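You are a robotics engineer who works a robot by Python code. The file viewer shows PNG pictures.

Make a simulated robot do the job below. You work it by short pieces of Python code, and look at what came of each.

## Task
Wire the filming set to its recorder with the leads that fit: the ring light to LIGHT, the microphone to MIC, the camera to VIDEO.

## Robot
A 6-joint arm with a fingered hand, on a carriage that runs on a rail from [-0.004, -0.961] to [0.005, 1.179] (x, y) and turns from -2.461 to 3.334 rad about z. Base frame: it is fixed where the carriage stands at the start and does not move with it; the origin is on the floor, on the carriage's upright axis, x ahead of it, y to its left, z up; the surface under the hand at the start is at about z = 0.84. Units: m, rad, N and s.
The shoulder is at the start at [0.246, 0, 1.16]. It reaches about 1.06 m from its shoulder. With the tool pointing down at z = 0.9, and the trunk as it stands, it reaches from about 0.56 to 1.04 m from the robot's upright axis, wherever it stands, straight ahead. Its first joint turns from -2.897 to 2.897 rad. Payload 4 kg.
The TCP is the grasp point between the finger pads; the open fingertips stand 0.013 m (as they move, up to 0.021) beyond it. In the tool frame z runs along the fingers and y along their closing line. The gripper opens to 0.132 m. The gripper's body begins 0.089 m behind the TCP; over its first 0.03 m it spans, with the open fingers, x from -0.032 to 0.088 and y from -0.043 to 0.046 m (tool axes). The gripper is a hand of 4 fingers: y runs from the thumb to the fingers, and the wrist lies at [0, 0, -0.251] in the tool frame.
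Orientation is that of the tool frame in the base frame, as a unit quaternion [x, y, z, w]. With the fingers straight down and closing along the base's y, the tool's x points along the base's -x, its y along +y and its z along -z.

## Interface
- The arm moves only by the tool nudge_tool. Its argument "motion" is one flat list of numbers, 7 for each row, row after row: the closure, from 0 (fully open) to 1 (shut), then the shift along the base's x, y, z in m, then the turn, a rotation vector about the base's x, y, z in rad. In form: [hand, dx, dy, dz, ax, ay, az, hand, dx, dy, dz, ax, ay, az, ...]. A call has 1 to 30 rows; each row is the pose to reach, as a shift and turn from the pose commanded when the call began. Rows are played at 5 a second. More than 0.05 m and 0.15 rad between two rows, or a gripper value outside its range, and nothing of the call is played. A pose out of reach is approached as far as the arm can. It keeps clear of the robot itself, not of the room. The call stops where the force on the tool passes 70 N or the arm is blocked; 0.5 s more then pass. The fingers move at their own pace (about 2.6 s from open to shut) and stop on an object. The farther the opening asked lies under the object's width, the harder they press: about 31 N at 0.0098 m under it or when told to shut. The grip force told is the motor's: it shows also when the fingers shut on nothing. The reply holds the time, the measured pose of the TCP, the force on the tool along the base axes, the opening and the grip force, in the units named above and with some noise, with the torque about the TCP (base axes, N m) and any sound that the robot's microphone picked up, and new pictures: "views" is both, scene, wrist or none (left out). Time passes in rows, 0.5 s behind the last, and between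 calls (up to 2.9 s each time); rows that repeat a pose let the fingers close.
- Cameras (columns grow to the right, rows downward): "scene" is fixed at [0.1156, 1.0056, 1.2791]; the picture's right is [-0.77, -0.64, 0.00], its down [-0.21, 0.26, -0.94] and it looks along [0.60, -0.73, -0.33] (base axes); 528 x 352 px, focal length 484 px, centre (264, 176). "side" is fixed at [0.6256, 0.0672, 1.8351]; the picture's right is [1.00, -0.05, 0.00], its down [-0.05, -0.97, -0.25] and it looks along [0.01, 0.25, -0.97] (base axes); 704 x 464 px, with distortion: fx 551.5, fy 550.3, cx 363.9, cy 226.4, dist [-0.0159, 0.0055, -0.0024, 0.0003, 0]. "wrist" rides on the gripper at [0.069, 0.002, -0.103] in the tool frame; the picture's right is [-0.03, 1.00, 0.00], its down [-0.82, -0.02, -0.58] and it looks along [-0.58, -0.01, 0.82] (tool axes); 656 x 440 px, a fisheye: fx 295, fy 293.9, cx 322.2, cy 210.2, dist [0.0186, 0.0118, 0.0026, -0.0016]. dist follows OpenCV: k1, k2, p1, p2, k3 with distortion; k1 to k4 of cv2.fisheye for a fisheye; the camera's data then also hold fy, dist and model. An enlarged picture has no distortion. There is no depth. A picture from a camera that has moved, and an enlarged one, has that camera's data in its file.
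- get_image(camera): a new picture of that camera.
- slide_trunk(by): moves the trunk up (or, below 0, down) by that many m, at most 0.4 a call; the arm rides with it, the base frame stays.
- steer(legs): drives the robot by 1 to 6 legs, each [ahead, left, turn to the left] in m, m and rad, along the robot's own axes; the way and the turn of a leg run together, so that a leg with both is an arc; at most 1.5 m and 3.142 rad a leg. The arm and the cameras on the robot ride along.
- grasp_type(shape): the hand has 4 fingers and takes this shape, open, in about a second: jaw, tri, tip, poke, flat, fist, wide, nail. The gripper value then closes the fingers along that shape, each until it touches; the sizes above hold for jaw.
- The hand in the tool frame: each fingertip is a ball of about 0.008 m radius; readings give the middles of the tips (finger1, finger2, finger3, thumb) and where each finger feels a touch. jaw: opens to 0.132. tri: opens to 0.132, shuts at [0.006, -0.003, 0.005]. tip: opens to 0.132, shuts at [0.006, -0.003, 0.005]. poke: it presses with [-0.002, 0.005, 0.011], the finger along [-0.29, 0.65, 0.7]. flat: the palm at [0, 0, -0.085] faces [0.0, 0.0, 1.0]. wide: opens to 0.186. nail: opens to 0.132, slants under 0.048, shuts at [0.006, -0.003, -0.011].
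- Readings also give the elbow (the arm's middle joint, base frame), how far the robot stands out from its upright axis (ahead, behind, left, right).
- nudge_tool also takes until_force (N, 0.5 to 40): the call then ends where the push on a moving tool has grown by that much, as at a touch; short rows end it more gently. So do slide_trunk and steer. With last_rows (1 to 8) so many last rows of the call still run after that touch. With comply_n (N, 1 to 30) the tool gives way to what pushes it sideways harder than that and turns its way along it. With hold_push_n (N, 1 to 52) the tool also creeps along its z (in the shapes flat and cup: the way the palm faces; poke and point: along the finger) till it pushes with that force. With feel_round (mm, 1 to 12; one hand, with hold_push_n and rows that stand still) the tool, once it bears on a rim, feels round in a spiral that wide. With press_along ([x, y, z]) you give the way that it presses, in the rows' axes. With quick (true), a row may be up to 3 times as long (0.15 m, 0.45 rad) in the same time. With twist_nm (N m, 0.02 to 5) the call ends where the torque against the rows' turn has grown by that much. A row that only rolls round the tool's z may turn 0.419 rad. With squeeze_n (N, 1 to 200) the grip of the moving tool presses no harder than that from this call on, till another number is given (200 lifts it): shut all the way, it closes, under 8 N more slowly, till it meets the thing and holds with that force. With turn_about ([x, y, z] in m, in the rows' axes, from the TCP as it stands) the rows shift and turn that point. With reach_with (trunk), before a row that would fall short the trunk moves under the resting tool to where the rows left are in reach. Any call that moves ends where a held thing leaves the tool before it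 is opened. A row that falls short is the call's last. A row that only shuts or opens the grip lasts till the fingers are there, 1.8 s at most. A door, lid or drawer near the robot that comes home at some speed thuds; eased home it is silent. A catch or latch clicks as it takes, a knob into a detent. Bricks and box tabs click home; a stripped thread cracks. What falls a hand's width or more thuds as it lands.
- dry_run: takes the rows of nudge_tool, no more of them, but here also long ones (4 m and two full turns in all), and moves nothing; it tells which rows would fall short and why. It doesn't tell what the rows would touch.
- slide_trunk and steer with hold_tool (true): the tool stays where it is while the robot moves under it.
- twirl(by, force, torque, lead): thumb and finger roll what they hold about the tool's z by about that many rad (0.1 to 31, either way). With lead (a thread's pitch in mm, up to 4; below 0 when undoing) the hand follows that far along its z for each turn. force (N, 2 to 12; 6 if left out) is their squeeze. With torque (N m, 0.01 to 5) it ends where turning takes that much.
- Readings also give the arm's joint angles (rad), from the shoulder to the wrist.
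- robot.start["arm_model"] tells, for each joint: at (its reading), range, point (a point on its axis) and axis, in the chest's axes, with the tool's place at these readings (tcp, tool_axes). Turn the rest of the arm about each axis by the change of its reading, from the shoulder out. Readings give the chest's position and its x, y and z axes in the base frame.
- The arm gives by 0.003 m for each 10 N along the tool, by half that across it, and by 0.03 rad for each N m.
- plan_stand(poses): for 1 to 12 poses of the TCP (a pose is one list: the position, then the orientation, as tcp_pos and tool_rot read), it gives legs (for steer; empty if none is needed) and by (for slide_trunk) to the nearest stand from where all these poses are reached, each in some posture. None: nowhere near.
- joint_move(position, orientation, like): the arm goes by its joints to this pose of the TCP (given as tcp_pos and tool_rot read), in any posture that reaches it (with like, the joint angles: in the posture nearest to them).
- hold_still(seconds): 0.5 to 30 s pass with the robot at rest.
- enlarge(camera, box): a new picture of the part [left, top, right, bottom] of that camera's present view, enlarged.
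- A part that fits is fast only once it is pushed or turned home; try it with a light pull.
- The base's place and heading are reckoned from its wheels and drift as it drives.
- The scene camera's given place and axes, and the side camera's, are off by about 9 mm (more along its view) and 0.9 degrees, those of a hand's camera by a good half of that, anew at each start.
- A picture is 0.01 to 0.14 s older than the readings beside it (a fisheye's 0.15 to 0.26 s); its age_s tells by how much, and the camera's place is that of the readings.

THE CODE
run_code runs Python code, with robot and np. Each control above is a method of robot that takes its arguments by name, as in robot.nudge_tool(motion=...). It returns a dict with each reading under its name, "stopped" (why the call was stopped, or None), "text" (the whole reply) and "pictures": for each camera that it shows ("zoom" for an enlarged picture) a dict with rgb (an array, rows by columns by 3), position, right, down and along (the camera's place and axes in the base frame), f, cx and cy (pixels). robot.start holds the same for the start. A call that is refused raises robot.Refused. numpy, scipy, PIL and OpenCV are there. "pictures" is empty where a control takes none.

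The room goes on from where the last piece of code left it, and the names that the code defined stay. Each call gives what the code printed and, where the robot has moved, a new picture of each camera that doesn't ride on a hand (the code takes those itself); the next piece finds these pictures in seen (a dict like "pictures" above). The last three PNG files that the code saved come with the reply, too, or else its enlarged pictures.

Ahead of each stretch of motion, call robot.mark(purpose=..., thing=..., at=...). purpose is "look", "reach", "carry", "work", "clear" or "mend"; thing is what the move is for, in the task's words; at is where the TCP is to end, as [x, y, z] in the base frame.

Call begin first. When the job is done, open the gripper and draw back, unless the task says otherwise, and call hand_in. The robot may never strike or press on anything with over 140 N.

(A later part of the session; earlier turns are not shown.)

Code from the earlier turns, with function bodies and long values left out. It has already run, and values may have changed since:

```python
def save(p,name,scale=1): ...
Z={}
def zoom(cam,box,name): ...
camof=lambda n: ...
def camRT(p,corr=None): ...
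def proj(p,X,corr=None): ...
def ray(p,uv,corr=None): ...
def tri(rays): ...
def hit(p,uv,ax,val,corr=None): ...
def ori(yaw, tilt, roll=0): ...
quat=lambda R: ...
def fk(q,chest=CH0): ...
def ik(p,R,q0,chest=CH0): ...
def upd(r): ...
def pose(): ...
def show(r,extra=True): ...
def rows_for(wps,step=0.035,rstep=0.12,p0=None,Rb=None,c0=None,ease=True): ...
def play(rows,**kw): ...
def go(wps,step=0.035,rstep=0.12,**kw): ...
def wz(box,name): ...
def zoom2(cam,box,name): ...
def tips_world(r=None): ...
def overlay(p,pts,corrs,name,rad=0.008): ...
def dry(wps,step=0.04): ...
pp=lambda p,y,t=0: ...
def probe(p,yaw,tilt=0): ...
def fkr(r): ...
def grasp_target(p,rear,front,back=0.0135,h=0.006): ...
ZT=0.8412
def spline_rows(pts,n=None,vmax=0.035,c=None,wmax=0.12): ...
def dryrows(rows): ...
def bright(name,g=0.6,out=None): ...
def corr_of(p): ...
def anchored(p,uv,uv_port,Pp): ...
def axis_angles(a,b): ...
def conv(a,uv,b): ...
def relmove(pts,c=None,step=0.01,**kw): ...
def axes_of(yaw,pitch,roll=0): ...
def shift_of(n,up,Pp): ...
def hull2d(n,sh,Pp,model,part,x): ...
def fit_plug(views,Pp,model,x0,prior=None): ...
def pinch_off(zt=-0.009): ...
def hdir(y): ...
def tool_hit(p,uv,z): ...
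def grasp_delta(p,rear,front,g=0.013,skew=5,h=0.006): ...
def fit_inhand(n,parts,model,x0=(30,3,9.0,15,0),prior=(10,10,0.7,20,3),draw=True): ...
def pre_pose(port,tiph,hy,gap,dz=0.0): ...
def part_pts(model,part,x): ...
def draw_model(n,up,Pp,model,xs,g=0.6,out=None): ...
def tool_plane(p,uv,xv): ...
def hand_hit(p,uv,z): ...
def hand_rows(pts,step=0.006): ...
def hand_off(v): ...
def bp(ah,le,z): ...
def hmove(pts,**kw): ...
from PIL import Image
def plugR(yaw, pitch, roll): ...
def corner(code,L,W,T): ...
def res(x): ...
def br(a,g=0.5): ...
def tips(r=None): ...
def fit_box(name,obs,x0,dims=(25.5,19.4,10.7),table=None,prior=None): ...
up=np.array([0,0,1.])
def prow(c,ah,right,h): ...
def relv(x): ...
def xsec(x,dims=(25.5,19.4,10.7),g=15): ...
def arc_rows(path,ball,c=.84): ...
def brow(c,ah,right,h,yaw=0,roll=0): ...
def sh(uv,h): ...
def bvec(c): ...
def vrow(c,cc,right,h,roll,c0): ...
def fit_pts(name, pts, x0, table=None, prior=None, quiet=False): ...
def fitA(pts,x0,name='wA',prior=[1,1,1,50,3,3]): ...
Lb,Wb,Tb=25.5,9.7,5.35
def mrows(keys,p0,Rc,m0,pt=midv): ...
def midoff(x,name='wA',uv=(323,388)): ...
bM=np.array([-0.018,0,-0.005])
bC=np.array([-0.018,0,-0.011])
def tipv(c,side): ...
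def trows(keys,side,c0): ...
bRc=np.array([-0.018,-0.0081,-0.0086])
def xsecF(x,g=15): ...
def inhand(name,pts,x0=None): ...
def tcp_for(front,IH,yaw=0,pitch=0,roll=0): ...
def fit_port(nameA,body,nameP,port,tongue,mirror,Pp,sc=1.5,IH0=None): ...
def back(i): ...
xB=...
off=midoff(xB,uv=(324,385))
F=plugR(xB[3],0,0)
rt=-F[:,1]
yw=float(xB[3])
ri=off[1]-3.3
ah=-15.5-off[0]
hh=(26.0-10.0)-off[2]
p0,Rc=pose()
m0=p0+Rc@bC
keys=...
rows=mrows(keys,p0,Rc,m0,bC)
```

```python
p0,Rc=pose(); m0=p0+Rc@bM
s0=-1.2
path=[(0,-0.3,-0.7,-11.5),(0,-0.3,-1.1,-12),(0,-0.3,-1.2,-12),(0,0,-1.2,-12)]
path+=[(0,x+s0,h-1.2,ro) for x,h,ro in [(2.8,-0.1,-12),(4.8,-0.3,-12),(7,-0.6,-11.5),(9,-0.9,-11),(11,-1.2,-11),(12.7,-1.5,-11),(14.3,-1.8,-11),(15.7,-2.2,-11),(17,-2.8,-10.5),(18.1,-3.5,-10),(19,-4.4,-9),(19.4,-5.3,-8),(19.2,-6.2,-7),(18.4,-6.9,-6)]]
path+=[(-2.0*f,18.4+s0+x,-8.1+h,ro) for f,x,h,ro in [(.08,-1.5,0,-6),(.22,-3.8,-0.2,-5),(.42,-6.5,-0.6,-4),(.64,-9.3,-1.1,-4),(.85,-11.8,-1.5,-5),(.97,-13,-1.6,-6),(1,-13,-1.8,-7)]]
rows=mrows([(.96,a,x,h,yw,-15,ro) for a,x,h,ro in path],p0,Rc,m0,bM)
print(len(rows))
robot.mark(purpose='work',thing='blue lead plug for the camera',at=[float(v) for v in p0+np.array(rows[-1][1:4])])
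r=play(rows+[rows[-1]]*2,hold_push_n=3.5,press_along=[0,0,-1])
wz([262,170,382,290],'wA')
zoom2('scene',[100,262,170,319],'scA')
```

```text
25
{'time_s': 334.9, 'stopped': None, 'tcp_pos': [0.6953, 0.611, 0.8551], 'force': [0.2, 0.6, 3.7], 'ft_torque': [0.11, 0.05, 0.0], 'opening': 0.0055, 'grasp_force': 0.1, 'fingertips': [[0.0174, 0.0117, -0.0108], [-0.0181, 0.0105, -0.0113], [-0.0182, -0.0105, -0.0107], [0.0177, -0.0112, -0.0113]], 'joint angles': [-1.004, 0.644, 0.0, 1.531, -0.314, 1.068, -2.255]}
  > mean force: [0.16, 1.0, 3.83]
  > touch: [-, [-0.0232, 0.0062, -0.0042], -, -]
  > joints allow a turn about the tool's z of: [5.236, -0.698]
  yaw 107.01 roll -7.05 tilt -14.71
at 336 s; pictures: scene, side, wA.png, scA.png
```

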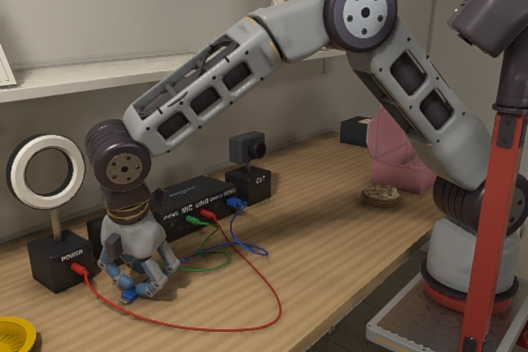

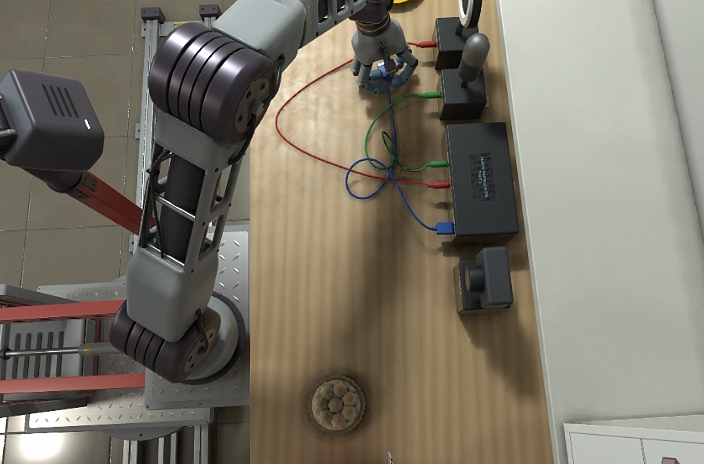

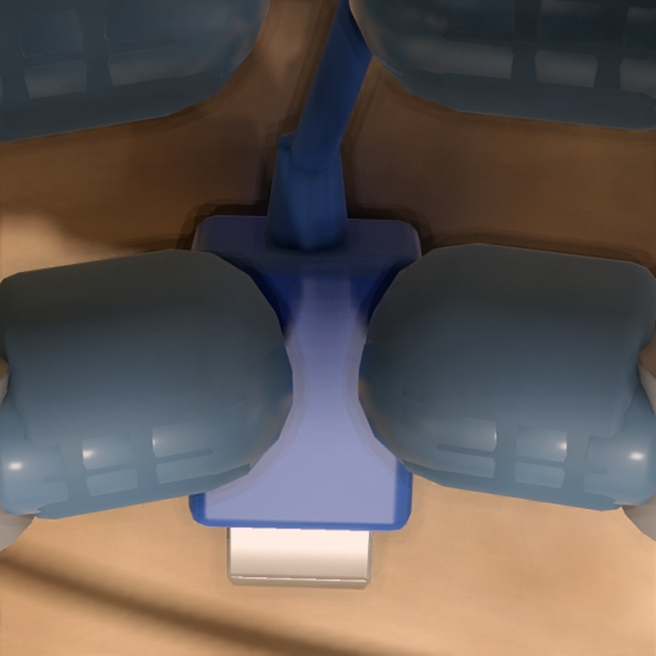

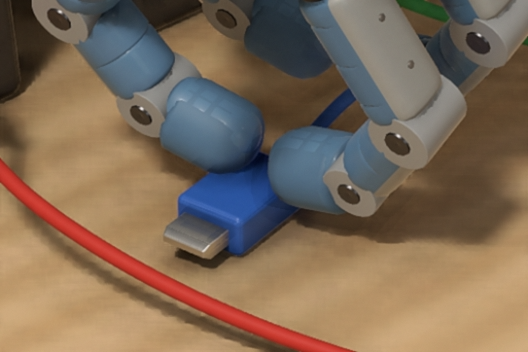

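```python
p0,Rc=pose(); m0=p0+Rc@bRc
keys=[(.96,a,x,h,yw,-15,ro) for a,x,h,ro in [(0,-1.2,-0.3,-6),(-0.2,-2.8,-0.9,-5.5),(-0.4,-4.4,-1.4,-6),(-0.5,-5.5,-1.6,-7)]]
rows=mrows(keys,p0,Rc,m0,bRc)
robot.mark(purpose='reach',thing='blue lead plug for the camera',at=[float(v) for v in p0+np.array(rows[-1][1:4])])
r=play(rows+[rows[-1]]*2,hold_push_n=3.5,press_along=[0,0,-1])
wz([262,170,382,290],'wA')
zoom2('scene',[100,262,170,319],'scA')
```

```text
{'time_s': 337.5, 'stopped': None, 'tcp_pos': [0.6913, 0.6103, 0.8531], 'force': [0.4, -0.7, 2.3], 'ft_torque': [0.08, 0.0, -0.01], 'opening': 0.0056, 'grasp_force': 0.1, 'fingertips': [[0.0174, 0.0117, -0.0108], [-0.0177, 0.0122, -0.0105], [-0.0182, -0.0105, -0.0107], [0.0177, -0.0112, -0.0113]], 'joint angles': [-1.011, 0.637, 0.0, 1.548, -0.321, 1.061, -2.251]}
  > mean force: [0.07, 0.5, 1.52]
  > touch: [-, -, [-0.0223, -0.0053, -0.004], -]
  > joints allow a turn about the tool's z of: [5.236, -0.698]
  yaw 107.61 roll -6.99 tilt -15.16
at 338 s; pictures: scene, side, wA.png, scA.png
```

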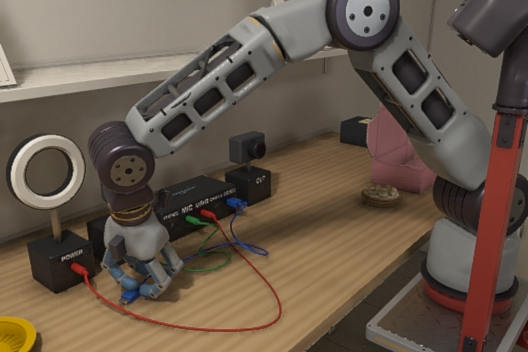

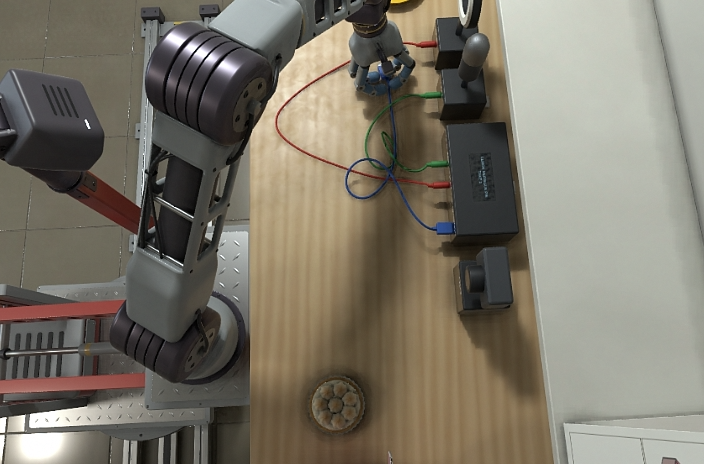

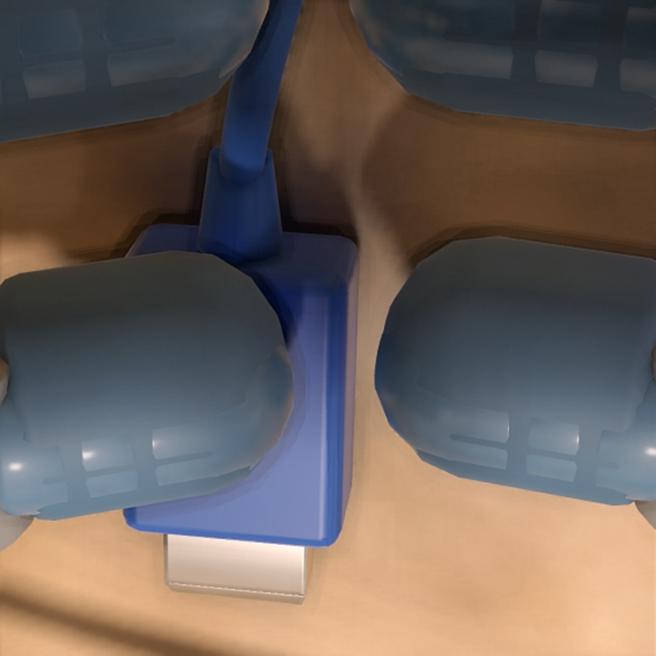

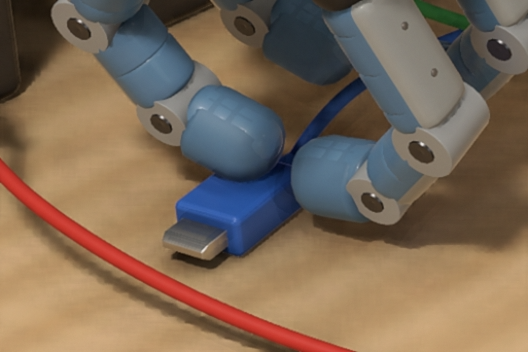

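```python
CG=.858
keys=[(CG,.93,0,1.9,0,yw,-15,-9),(CG,.885,0,4.1,0,yw,-14,-12),(CG,CG,0,5.7,0,yw,-12.5,-15),(CG,CG,0,6.4,0,yw,-11,-17),(CG,CG,0,6.8,0,yw,-10,-17.5)]
rows=trows(keys,-1,.96)
p0,_=pose(); robot.mark(purpose='reach',thing='blue lead plug for the camera',at=[float(v) for v in p0+np.array(rows[-1][1:4])+rt*0.005])
r=play(rows+[rows[-1]],hold_push_n=3,press_along=[0,0,-1],squeeze_n=5)
wz([262,170,382,290],'wA')
zoom2('scene',[100,262,170,319],'scA')
```

```text
{'time_s': 339.2, 'stopped': None, 'tcp_pos': [0.6932, 0.6106, 0.8497], 'force': [0.0, 0.5, 1.7], 'ft_torque': [0.03, -0.03, -0.01], 'opening': 0.0193, 'grasp_force': 0.1, 'fingertips': [[0.0185, 0.0173, -0.0109], [-0.0177, 0.0166, -0.0101], [-0.0182, -0.0189, -0.0098], [0.0189, -0.0177, -0.0111]], 'joint angles': [-1.035, 0.557, 0.0, 1.726, -0.476, 0.812, -2.058]}
  > touch: [-, -, [-0.0234, -0.0145, -0.0025], -]
  > joints allow a turn about the tool's z of: [5.061, -0.873]
  yaw 107.07 roll -17.70 tilt -10.39
at 339 s; pictures: scene, side, wA.png, scA.png
```

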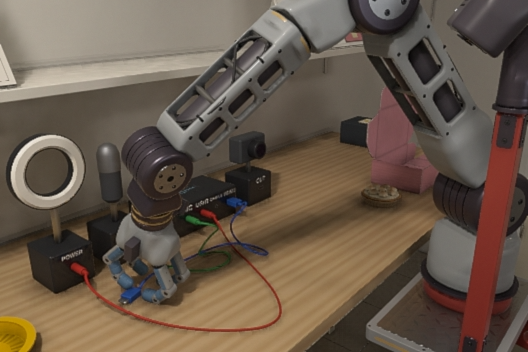

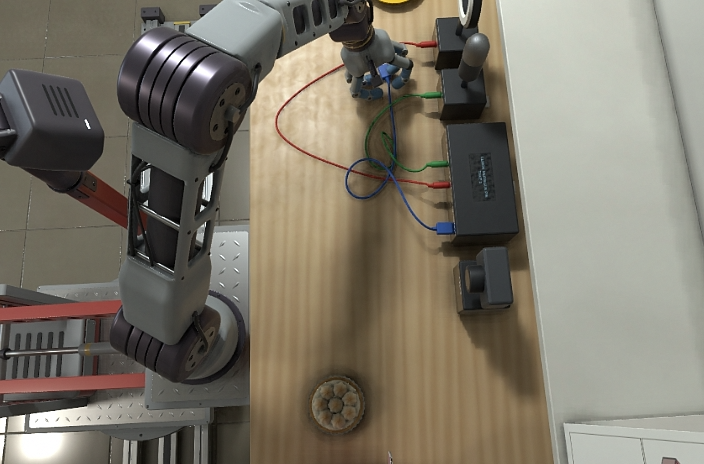

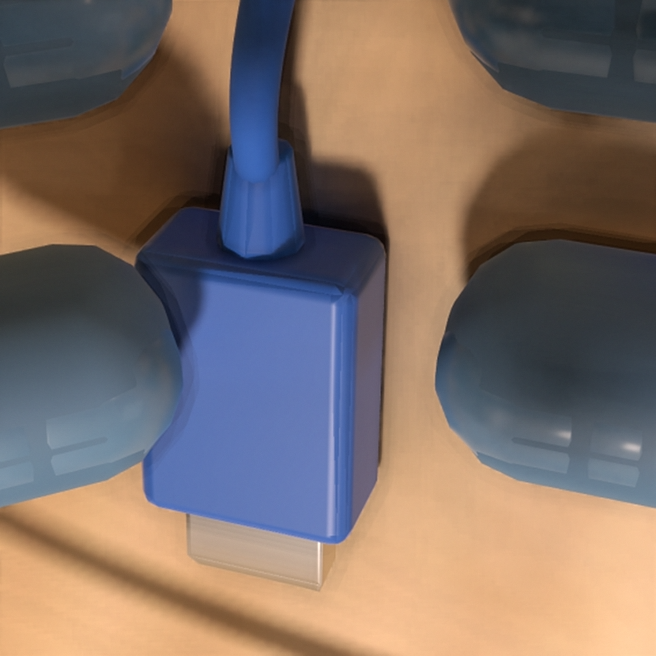

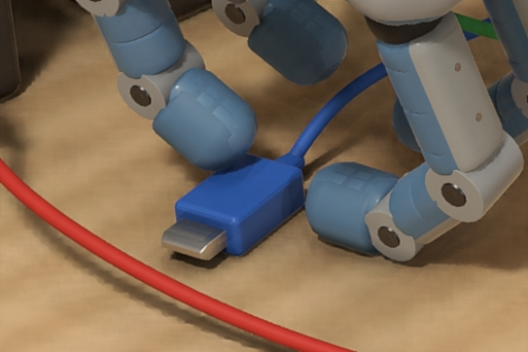

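```python
keys=[(CG,CG,0,x,h,yw,tl,-17.5) for x,h,tl in [(0.5,0.9,-9.5),(1.9,1.3,-9),(3.5,1.4,-8.5),(5.1,1.4,-8),(6.5,1.3,-8),(7.5,1.2,-8)]]
rows=trows(keys,-1,CG)
r=play(rows+[rows[-1]]*2)
wz([262,170,382,290],'wA')
zoom2('scene',[112,280,148,304],'scA')
```

```text
{'time_s': 341.0, 'stopped': None, 'tcp_pos': [0.7001, 0.6122, 0.8482], 'force': [-0.3, 0.8, -0.9], 'ft_torque': [-0.04, 0.0, 0.01], 'opening': 0.0187, 'grasp_force': 0.0, 'fingertips': [[0.0185, 0.0173, -0.0109], [-0.0177, 0.0166, -0.0101], [-0.0184, -0.0173, -0.0104], [0.0189, -0.0177, -0.0111]], 'joint angles': [-1.012, 0.555, 0.0, 1.724, -0.44, 0.775, -2.101]}
  > mean force: [-0.18, -0.21, 0.03]
  > joints allow a turn about the tool's z of: [5.061, -0.873]
  yaw 106.83 roll -17.36 tilt -8.14
at 341 s; pictures: scene, side, wA.png, scA.png
```

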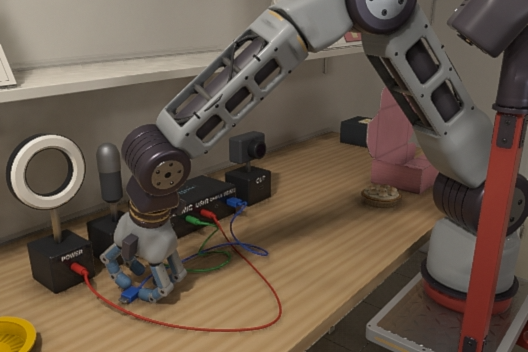

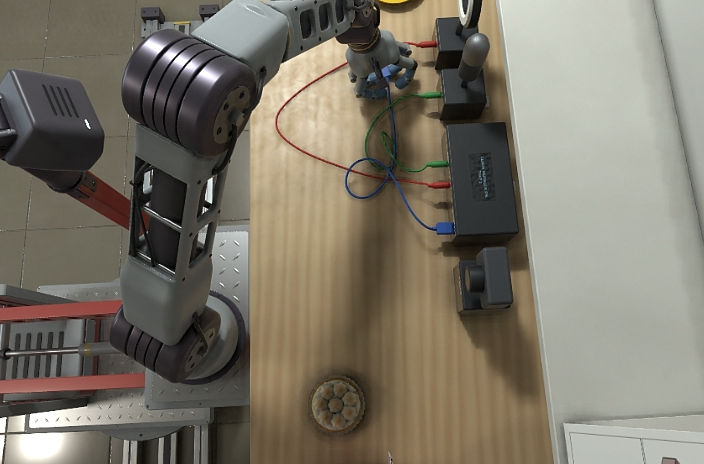

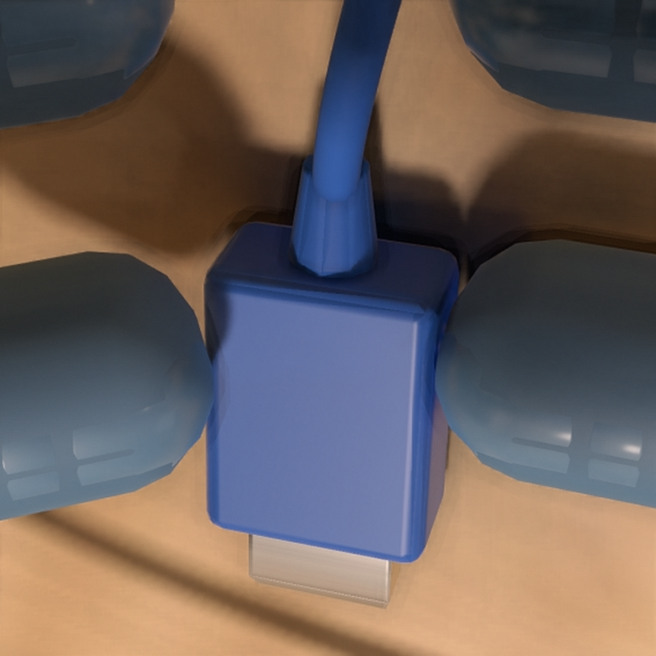

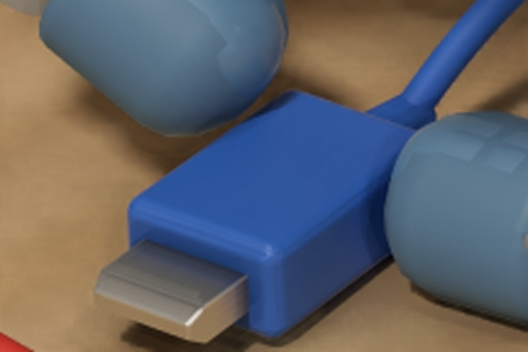

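```python
xB=fit_pts('wA',[((-Lb,-Wb,-Tb),(245,221)),((-Lb,Wb,-Tb),(461,255)),((-Lb,-Wb,Tb),(205,277)),((-Lb,Wb,Tb),(433,312)),((0,-Wb,Tb),(209,525)),((0,Wb,Tb),(420,564))],[0.695,0.65,0.847,102,0,0],prior=[1,1,0.002,50,5,50])
xsecF(xB,18); off=midoff(xB,uv=(325,385))
p0,Rc=pose(); F=plugR(xB[3],0,0)
for s_,n in ((1,'left'),(-1,'right')):
    v=F.T@(Rc@(tipv(CG,s_)-bC))*1000+off; print(n,'eff: back %.1f right %.1f h %.1f'%(-v[0],-v[1],v[2]+(xB[2]-ZT)*1000))
a_=F[:,0]; rt=-F[:,1]; y1=float(xB[3])
seq=[(0.2,-0.4,-8,-16),(0.4,-1.0,-8,-14),(0.5,-1.7,-7.5,-12),(0.6,-2.3,-7,-10),(0.7,-2.8,-6,-8),(0.8,-3.2,-5,-6),(0.9,-3.5,-3.5,-4),(1.0,-3.7,-2,-2),(1.0,-3.8,-0.5,0)]
keys=[(CG,CG,0,x,dh,yw+(y1-yw)*min(1,(i+1)/6),tl,ro) for i,(x,dh,tl,ro) in enumerate(seq)]
rows=trows(keys,1,CG)
robot.mark(purpose='reach',thing='blue lead plug for the camera',at=[float(v) for v in p0+np.array(rows[-1][1:4])])
r=play(rows+[rows[-1]]*2,until_force=10)
wz([262,170,382,290],'wA')
zoom2('scene',[100,262,170,319],'scA')
```

```text
fit [  0.6891   0.6507   0.8481 104.6029   1.2878  -1.8386] res [ 0.4  0.4 -0.6 -1.   0.   0.1  0.3  0.3  0.3 -0.3 -0.5  0.5 -0.   0.   0.5  0.1  0.3 -0. ]
left-top right -9.9 h 11.5
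left-bot right -9.5 h 0.8
right-top right 9.5 h 12.1
right-bot right 9.9 h 1.4
front mid by picture (ahead,left,up) [-19.2   2.    8.1]
left eff: back 20.1 right -15.3 h 8.3
right eff: back 19.0 right 12.9 h 17.1
{'time_s': 343.4, 'stopped': None, 'tcp_pos': [0.6992, 0.6132, 0.8389], 'force': [-0.8, 0.0, -0.1], 'ft_torque': [-0.02, -0.01, -0.02], 'opening': 0.0188, 'grasp_force': 0.0, 'fingertips': [[0.0185, 0.0173, -0.0109], [-0.0184, 0.017, -0.0106], [-0.0179, -0.0182, -0.0098], [0.0189, -0.0177, -0.0111]], 'joint angles': [-0.89, 0.623, 0.0, 1.59, -0.002, 0.923, -2.51]}
  > mean force: [0.41, 0.12, 0.46]
  > touch: [-, [-0.0181, 0.0102, -0.0111], [-0.0197, -0.0115, -0.01], -]
  > joints allow a turn about the tool's z of: [5.411, -0.349]
  yaw 104.79 roll -0.09 tilt 0.07
at 344 s; pictures: scene, side, wA.png, scA.png
```

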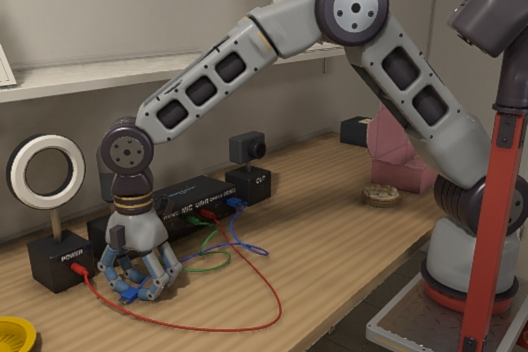

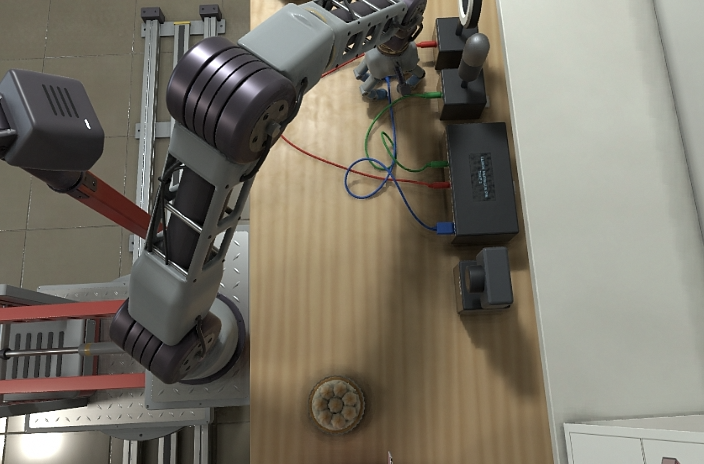

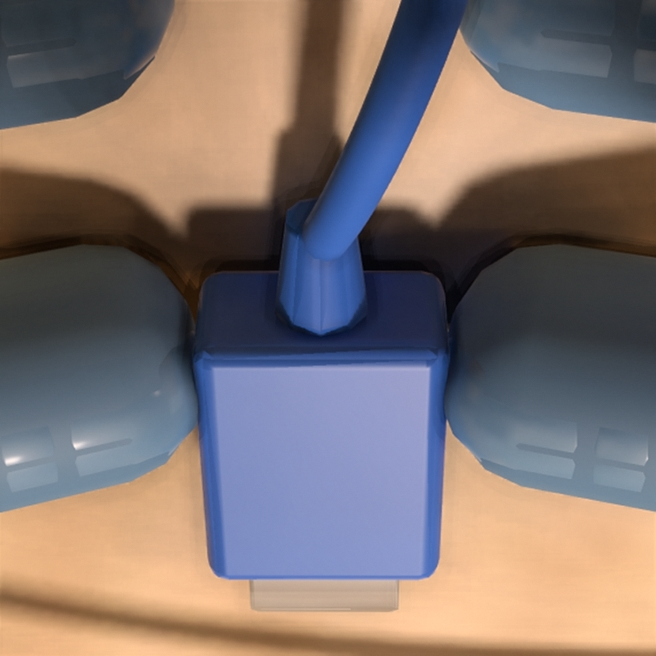

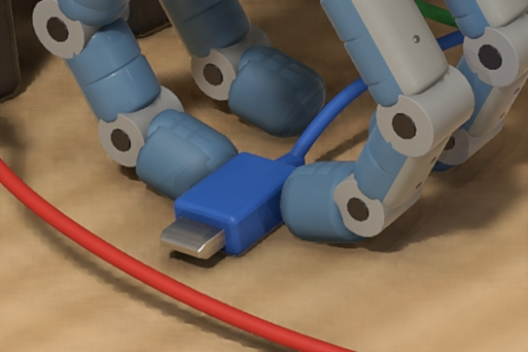

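```python
p0,_=pose(); robot.mark(purpose='reach',thing='blue lead plug for the camera',at=[float(p0[0]),float(p0[1]),float(p0[2]-0.002)])
r=play([[CG,0,0,-0.0012,0,0,0],[CG,0,0,-0.0022,0,0,0]]+[[1,0,0,-0.0022,0,0,0]]*7,squeeze_n=12,hold_push_n=2.5)
wz([262,170,382,290],'wA')
zoom2('side',[330,40,470,250],'sdB')
zoom2('scene',[110,190,290,320],'scW')
```

```text
{'time_s': 345.8, 'stopped': None, 'tcp_pos': [0.6995, 0.6132, 0.8358], 'force': [-0.6, 0.0, -0.5], 'ft_torque': [0.01, 0.0, 0.03], 'opening': 0.0055, 'grasp_force': 12.1, 'fingertips': [[0.0179, 0.005, -0.012], [-0.0183, 0.0161, -0.0124], [-0.0184, -0.0157, -0.012], [0.0175, -0.0069, -0.0118]], 'joint angles': [-0.888, 0.63, 0.0, 1.581, 0.0, 0.934, -2.512]}
  > mean force: [-0.22, -0.51, 2.89]
  > touch: [-, [-0.0179, 0.011, -0.0108], [-0.0196, -0.0098, -0.0104], -]
  > joints allow a turn about the tool's z of: [5.411, -0.349]
  yaw 104.70 roll 0.18 tilt -0.14
at 346 s; pictures: scene, side, wA.png, sdB.png, scW.png
```

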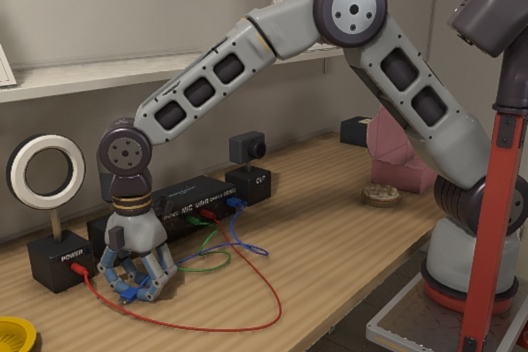

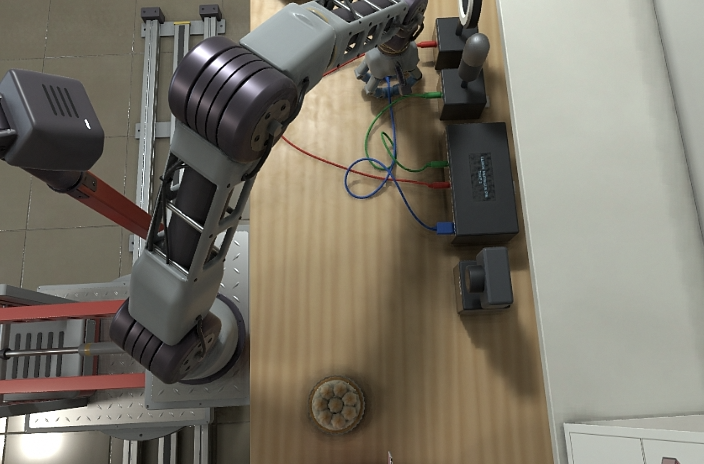

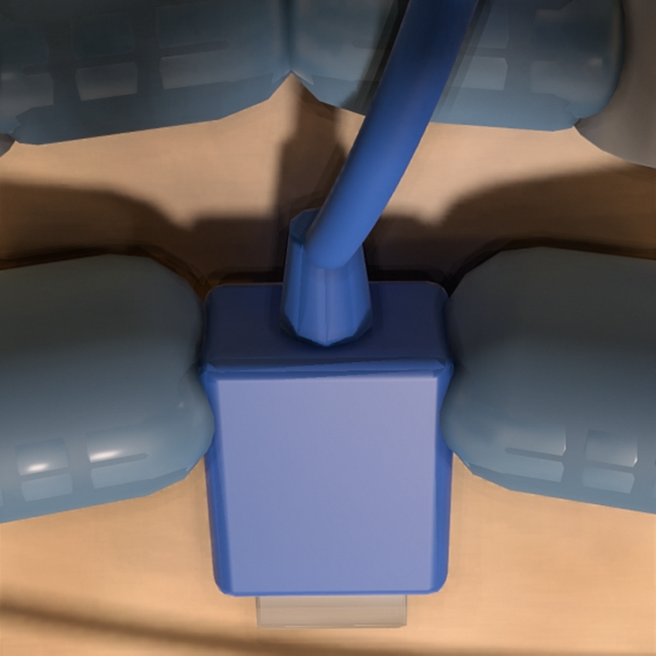

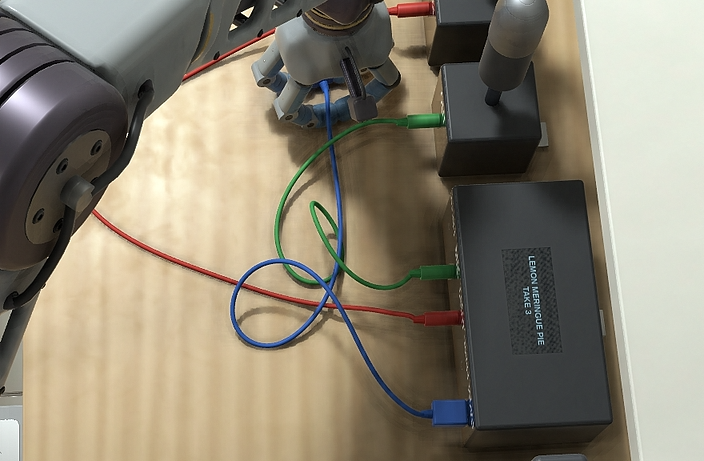

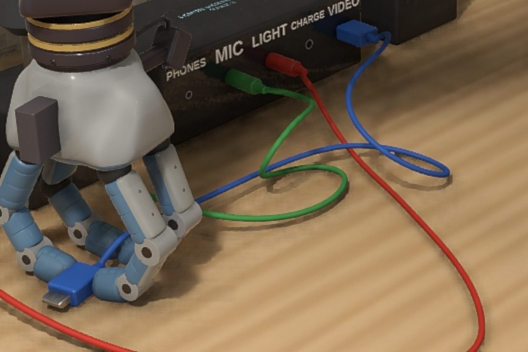

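```python
IHB=inhand('wA',[((-Lb,-Wb,-Tb),(208,283)),((-Lb,Wb,-Tb),(444,281)),((-Lb,-Wb,Tb),(199,367)),((-Lb,Wb,Tb),(455,363)),((0,-Wb,Tb),(220,596)),((0,Wb,Tb),(444,594))])
pts=[(0.698,0.613,0.85,104.7,0,0,1),(0.68,0.612,0.89,104,0,0,1),(0.62,0.595,0.92,100,0,0,1),(0.575,0.54,0.94,88,0,0,1),(0.575,0.46,0.955,65,0,0,1),(0.595,0.40,0.96,45,0,0,1)]
rows=[list(map(float,x)) for x in spline_rows(pts,vmax=0.022)]
rows=[[1,0,0,0.003,0,0,0]]+rows
print(len(rows),dryrows(rows)); print(np.round(rows[:5],3))
robot.mark(purpose='carry',thing='blue lead plug for the camera',at=[0.595,0.40,0.96])
r=play(rows+[rows[-1]]*2)
zoom2('scene',[110,140,320,330],'scW')
zoom2('side',[290,60,480,260],'sdB')
r3=robot.get_image(camera='wrist'); Image.fromarray(r3['pictures']['wrist']['rgb']).resize((1312,880),Image.LANCZOS).save('wrist_now.png')
```

```text
in hand (ahead,left,up,yaw,pitch,roll) [38.5 -0.  11.2 -0.4  1.1 -0.3] res [ 0.3  0.2  0.3 -0.5  0.5  0.  -0.7  0.3 -0.7  0.2  0.4 -0.2  0.   0.4]
every row is in reach
20 True
[[ 1.     0.     0.     0.003  0.     0.     0.   ]
 [ 1.    -0.001 -0.     0.008  0.002 -0.002 -0.   ]
 [ 1.    -0.004 -0.     0.024  0.003 -0.002 -0.001]
 [ 1.    -0.012 -0.001  0.043  0.003 -0.002 -0.006]
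 [ 1.    -0.023 -0.002  0.057  0.003 -0.002 -0.015]]
{'time_s': 346.7, 'stopped': 'stopped in row 3: the held thing left the tool; the commanded pose is now the measured one', 'tcp_pos': [0.6989, 0.6127, 0.8392], 'force': [-1.2, -0.2, -0.1], 'ft_torque': [-0.02, 0.03, 0.01], 'opening': 0.0053, 'grasp_force': 12.3, 'fingertips': [[0.0179, 0.005, -0.012], [-0.0183, 0.0161, -0.0124], [-0.0184, -0.0157, -0.012], [0.0175, -0.0069, -0.0118]], 'joint angles': [-0.888, 0.627, 0.0, 1.578, 0.0, 0.941, -2.512]}
  > touch: [-, [-0.0181, 0.0113, -0.011], [-0.0187, -0.0101, -0.0102], -]
  > joints allow a turn about the tool's z of: [5.411, -0.349]
  > stopped in row 3: the held thing left the tool; the commanded pose is now the measured one
  yaw 104.70 roll 0.18 tilt -0.14
at 347 s; pictures: scene, side, scW.png, sdB.png, wrist_now.png
```

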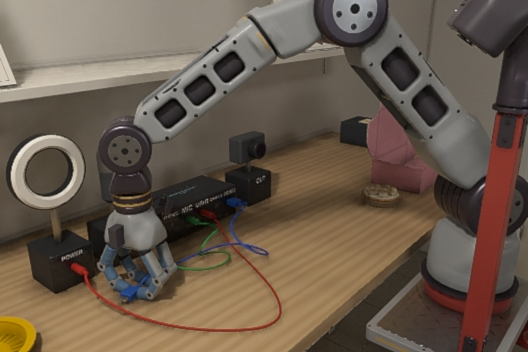

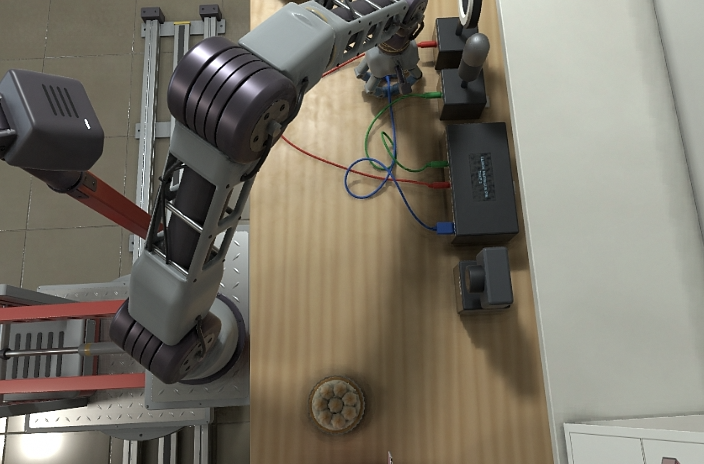

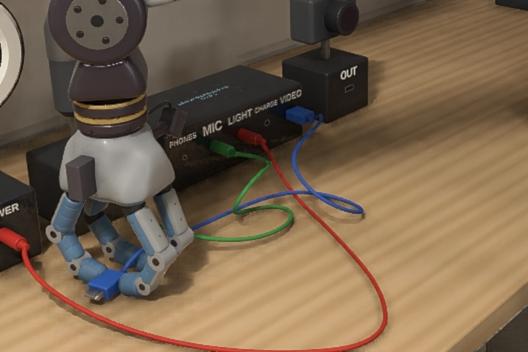

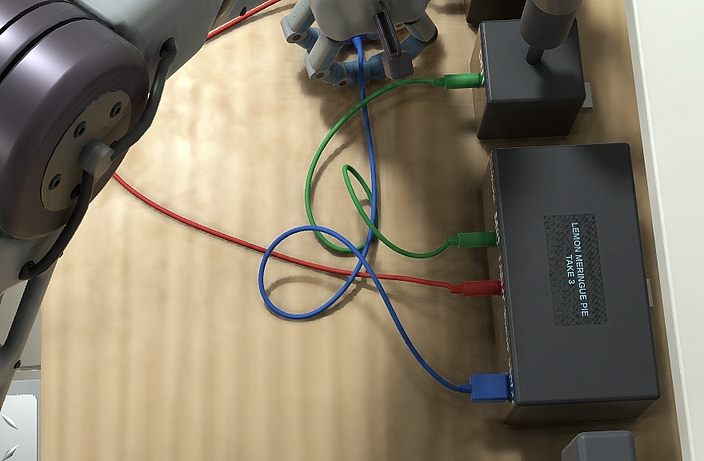

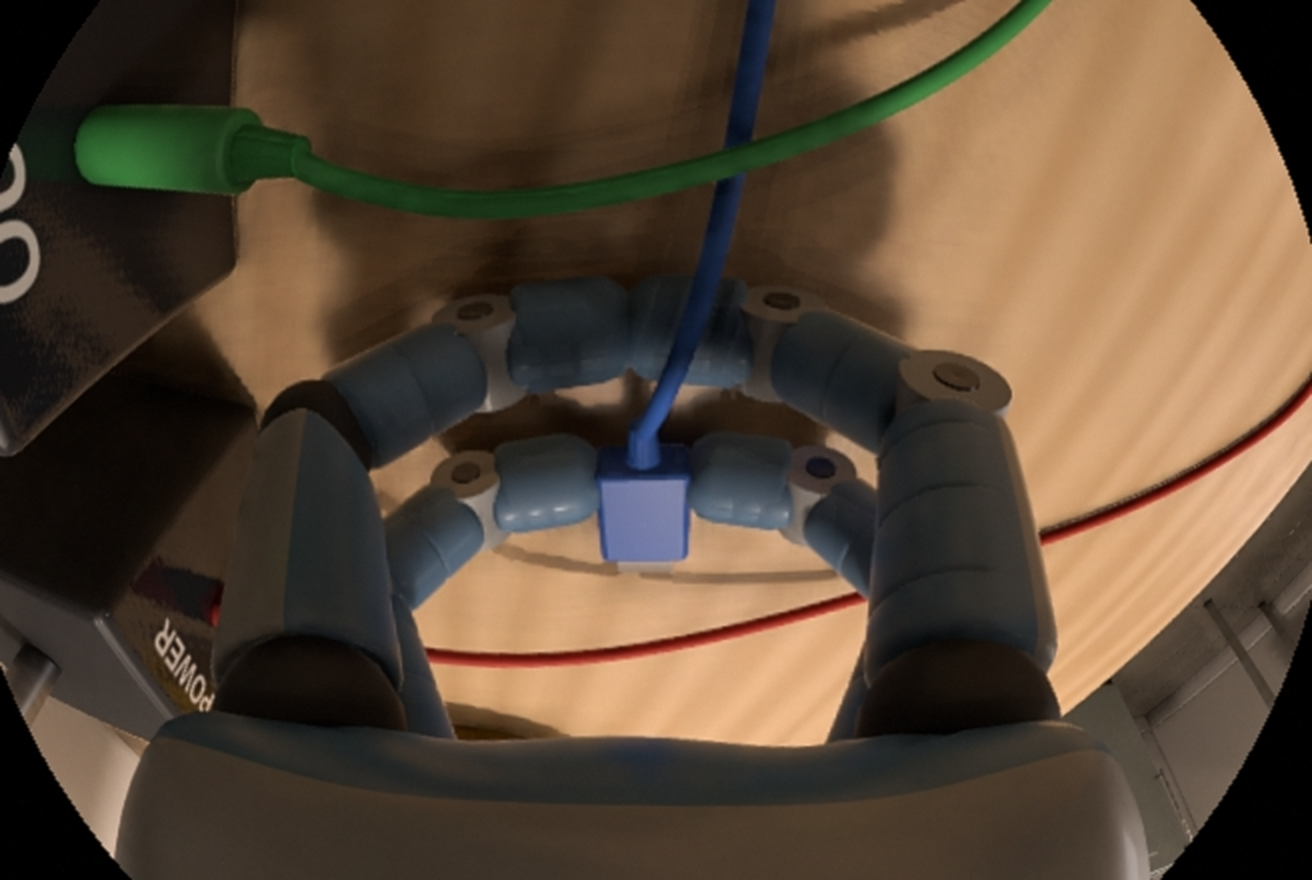

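```python
print(IHB)
print(pose())
```

```text
[38.4888 -0.0026 11.2073 -0.3736  1.0531 -0.2646]
(array([0.6989, 0.6127, 0.8392]), array([[ 0.2538, -0.9673, -0.0024],
       [-0.9673, -0.2538, -0.0032],
       [ 0.0024,  0.0032, -1.    ]]))
at 347 s; pictures: none, as the robot has not moved
```

```python
p=wz([242,150,402,310],'wB')
s=zoom2('side',[250,0,600,300],'sAll')
sc=zoom2('scene',[100,80,528,352],'scAll')
```

```text
at 347 s; pictures: wB.png, sAll.png, scAll.png
```

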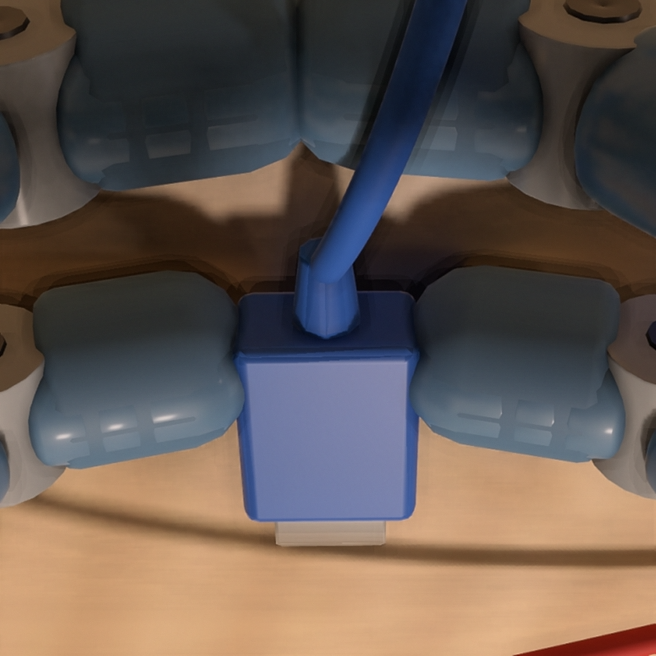

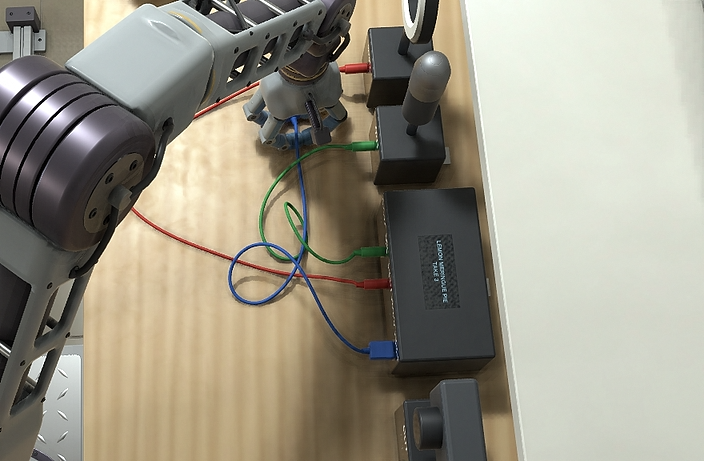

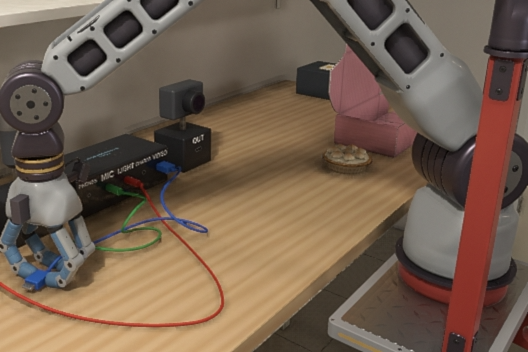

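```python
robot.mark(purpose='carry',thing='blue lead, free plug to the camera',at=[0.595,0.40,0.96])
leg=[(0.698,0.613,0.85,104.7,0,0,1),(0.68,0.612,0.89,104,0,0,1),(0.62,0.595,0.92,100,0,0,1),(0.575,0.54,0.94,88,0,0,1),(0.575,0.46,0.955,65,0,0,1),(0.595,0.40,0.96,45,0,0,1)]
rows=spline_rows(leg,vmax=0.022)
print(len(rows))
if dryrows(rows):
    r=play(rows,squeeze_n=12,views='wrist')
    save(r['pictures']['wrist'],'w.png')
```

```text
19
every row is in reach
{'time_s': 351.1, 'stopped': None, 'tcp_pos': [0.5952, 0.4003, 0.9607], 'force': [0.0, 0.0, 0.7], 'ft_torque': [-0.02, 0.04, 0.02], 'opening': 0.0053, 'grasp_force': 12.2, 'fingertips': [[0.0179, 0.005, -0.012], [-0.0183, 0.0161, -0.0124], [-0.0184, -0.0157, -0.012], [0.0182, -0.0066, -0.0111]], 'joint angles': [-0.749, 0.003, 0.0, 2.149, -0.002, 0.984, -1.611]}
  > touch: [-, [-0.0187, 0.0104, -0.011], [-0.0191, -0.0106, -0.0099], -]
  > joints allow a turn about the tool's z of: [4.538, -1.396]
  yaw 45.03 roll -0.09 tilt 0.21
at 351 s; pictures: scene, side, w.png
```

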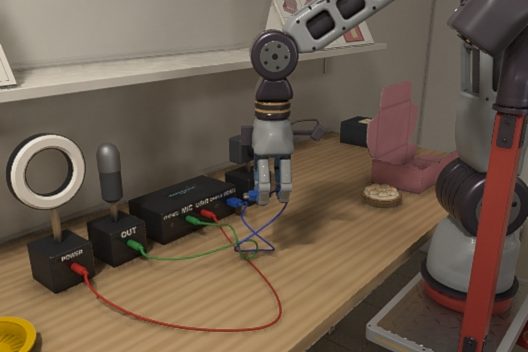

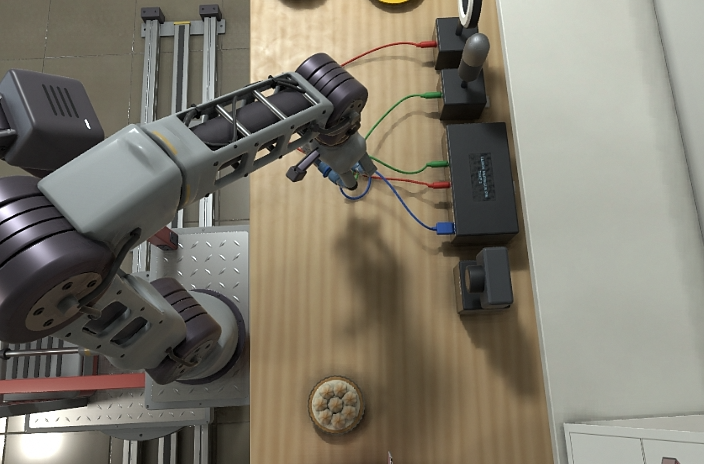

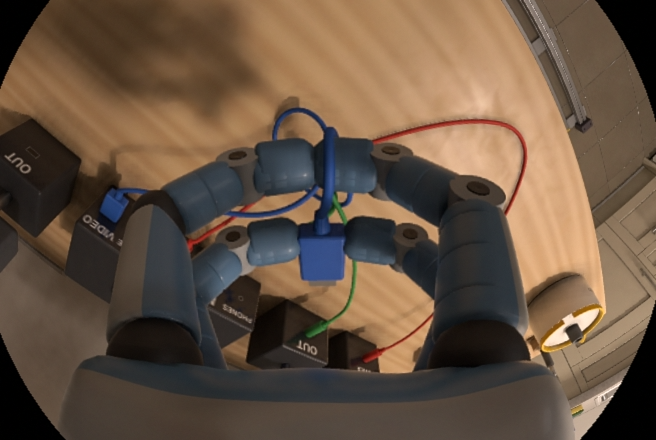

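```python
sc=zoom2('scene',[170,160,330,280],'scC')
s=zoom2('side',[310,110,480,250],'sC')
p=wz([262,190,382,310],'wB2')
```

```text
at 351 s; pictures: scC.png, sC.png, wB2.png
```

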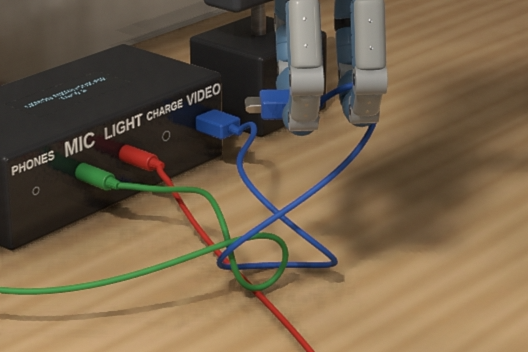

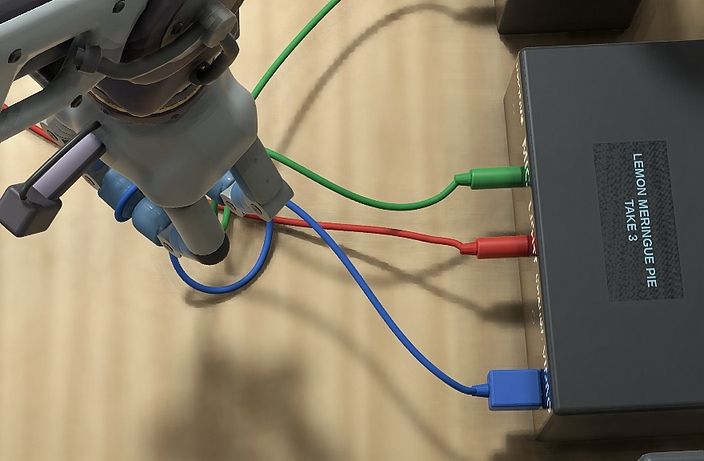

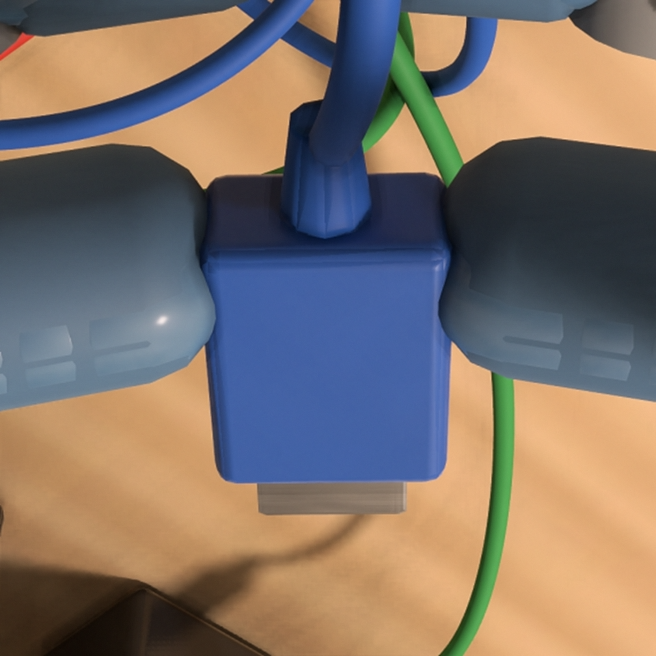

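```python
bodyB=[((0,Wb,Tb),(448,481)),((0,-Wb,Tb),(218,483)),((-Lb,Wb,Tb),(450,250)),((-Lb,-Wb,Tb),(201,251)),((-Lb,Wb,-Tb),(444,172)),((-Lb,-Wb,-Tb),(207,176))]
IHB2=inhand('wB2',bodyB)
b0=[((0,Wb,Tb),(416,519)),((0,-Wb,Tb),(246,521)),((-Lb,Wb,Tb),(419,351)),((-Lb,-Wb,Tb),(235,352)),((-Lb,Wb,-Tb),(414,291)),((-Lb,-Wb,-Tb),(240,294))]
inhand('wB',b0)
# side view of the plug from the scene camera
sc=zoom2('scene',[238,176,292,212],'scP')
```

```text
in hand (ahead,left,up,yaw,pitch,roll) [36.3  1.6 11.1  0.2  2.2  0.3] res [-1.7  0.6  1.2  0.8  0.2 -0.  -0.6  1.3 -0.6 -1.2  1.4 -1.4 -0.2  0.7]
in hand (ahead,left,up,yaw,pitch,roll) [39.9 -0.6 11.7 -0.3  1.4 -0. ] res [-1.5 -0.1  1.4 -0.1 -0.1 -0.1  0.   0.6 -0.6 -0.1  0.8 -0.5  0.9  0.5]
at 351 s; pictures: scP.png
```

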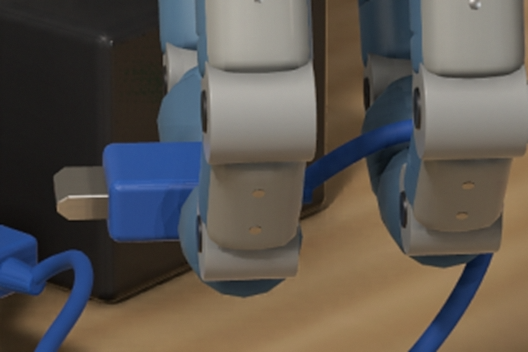

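```python
IHB=IHB2.copy()
sc=zoom2('scene',[195,100,345,215],'scH')
s=zoom2('side',[420,225,560,335],'sCam')
w=zoom2('wrist',[0,110,130,240],'wCam')
from PIL import Image
Image.fromarray(br(Z['wCam']['rgb'],0.6)).save('wCam.png')
```

```text
at 351 s; pictures: scH.png, sCam.png, wCam.png
```

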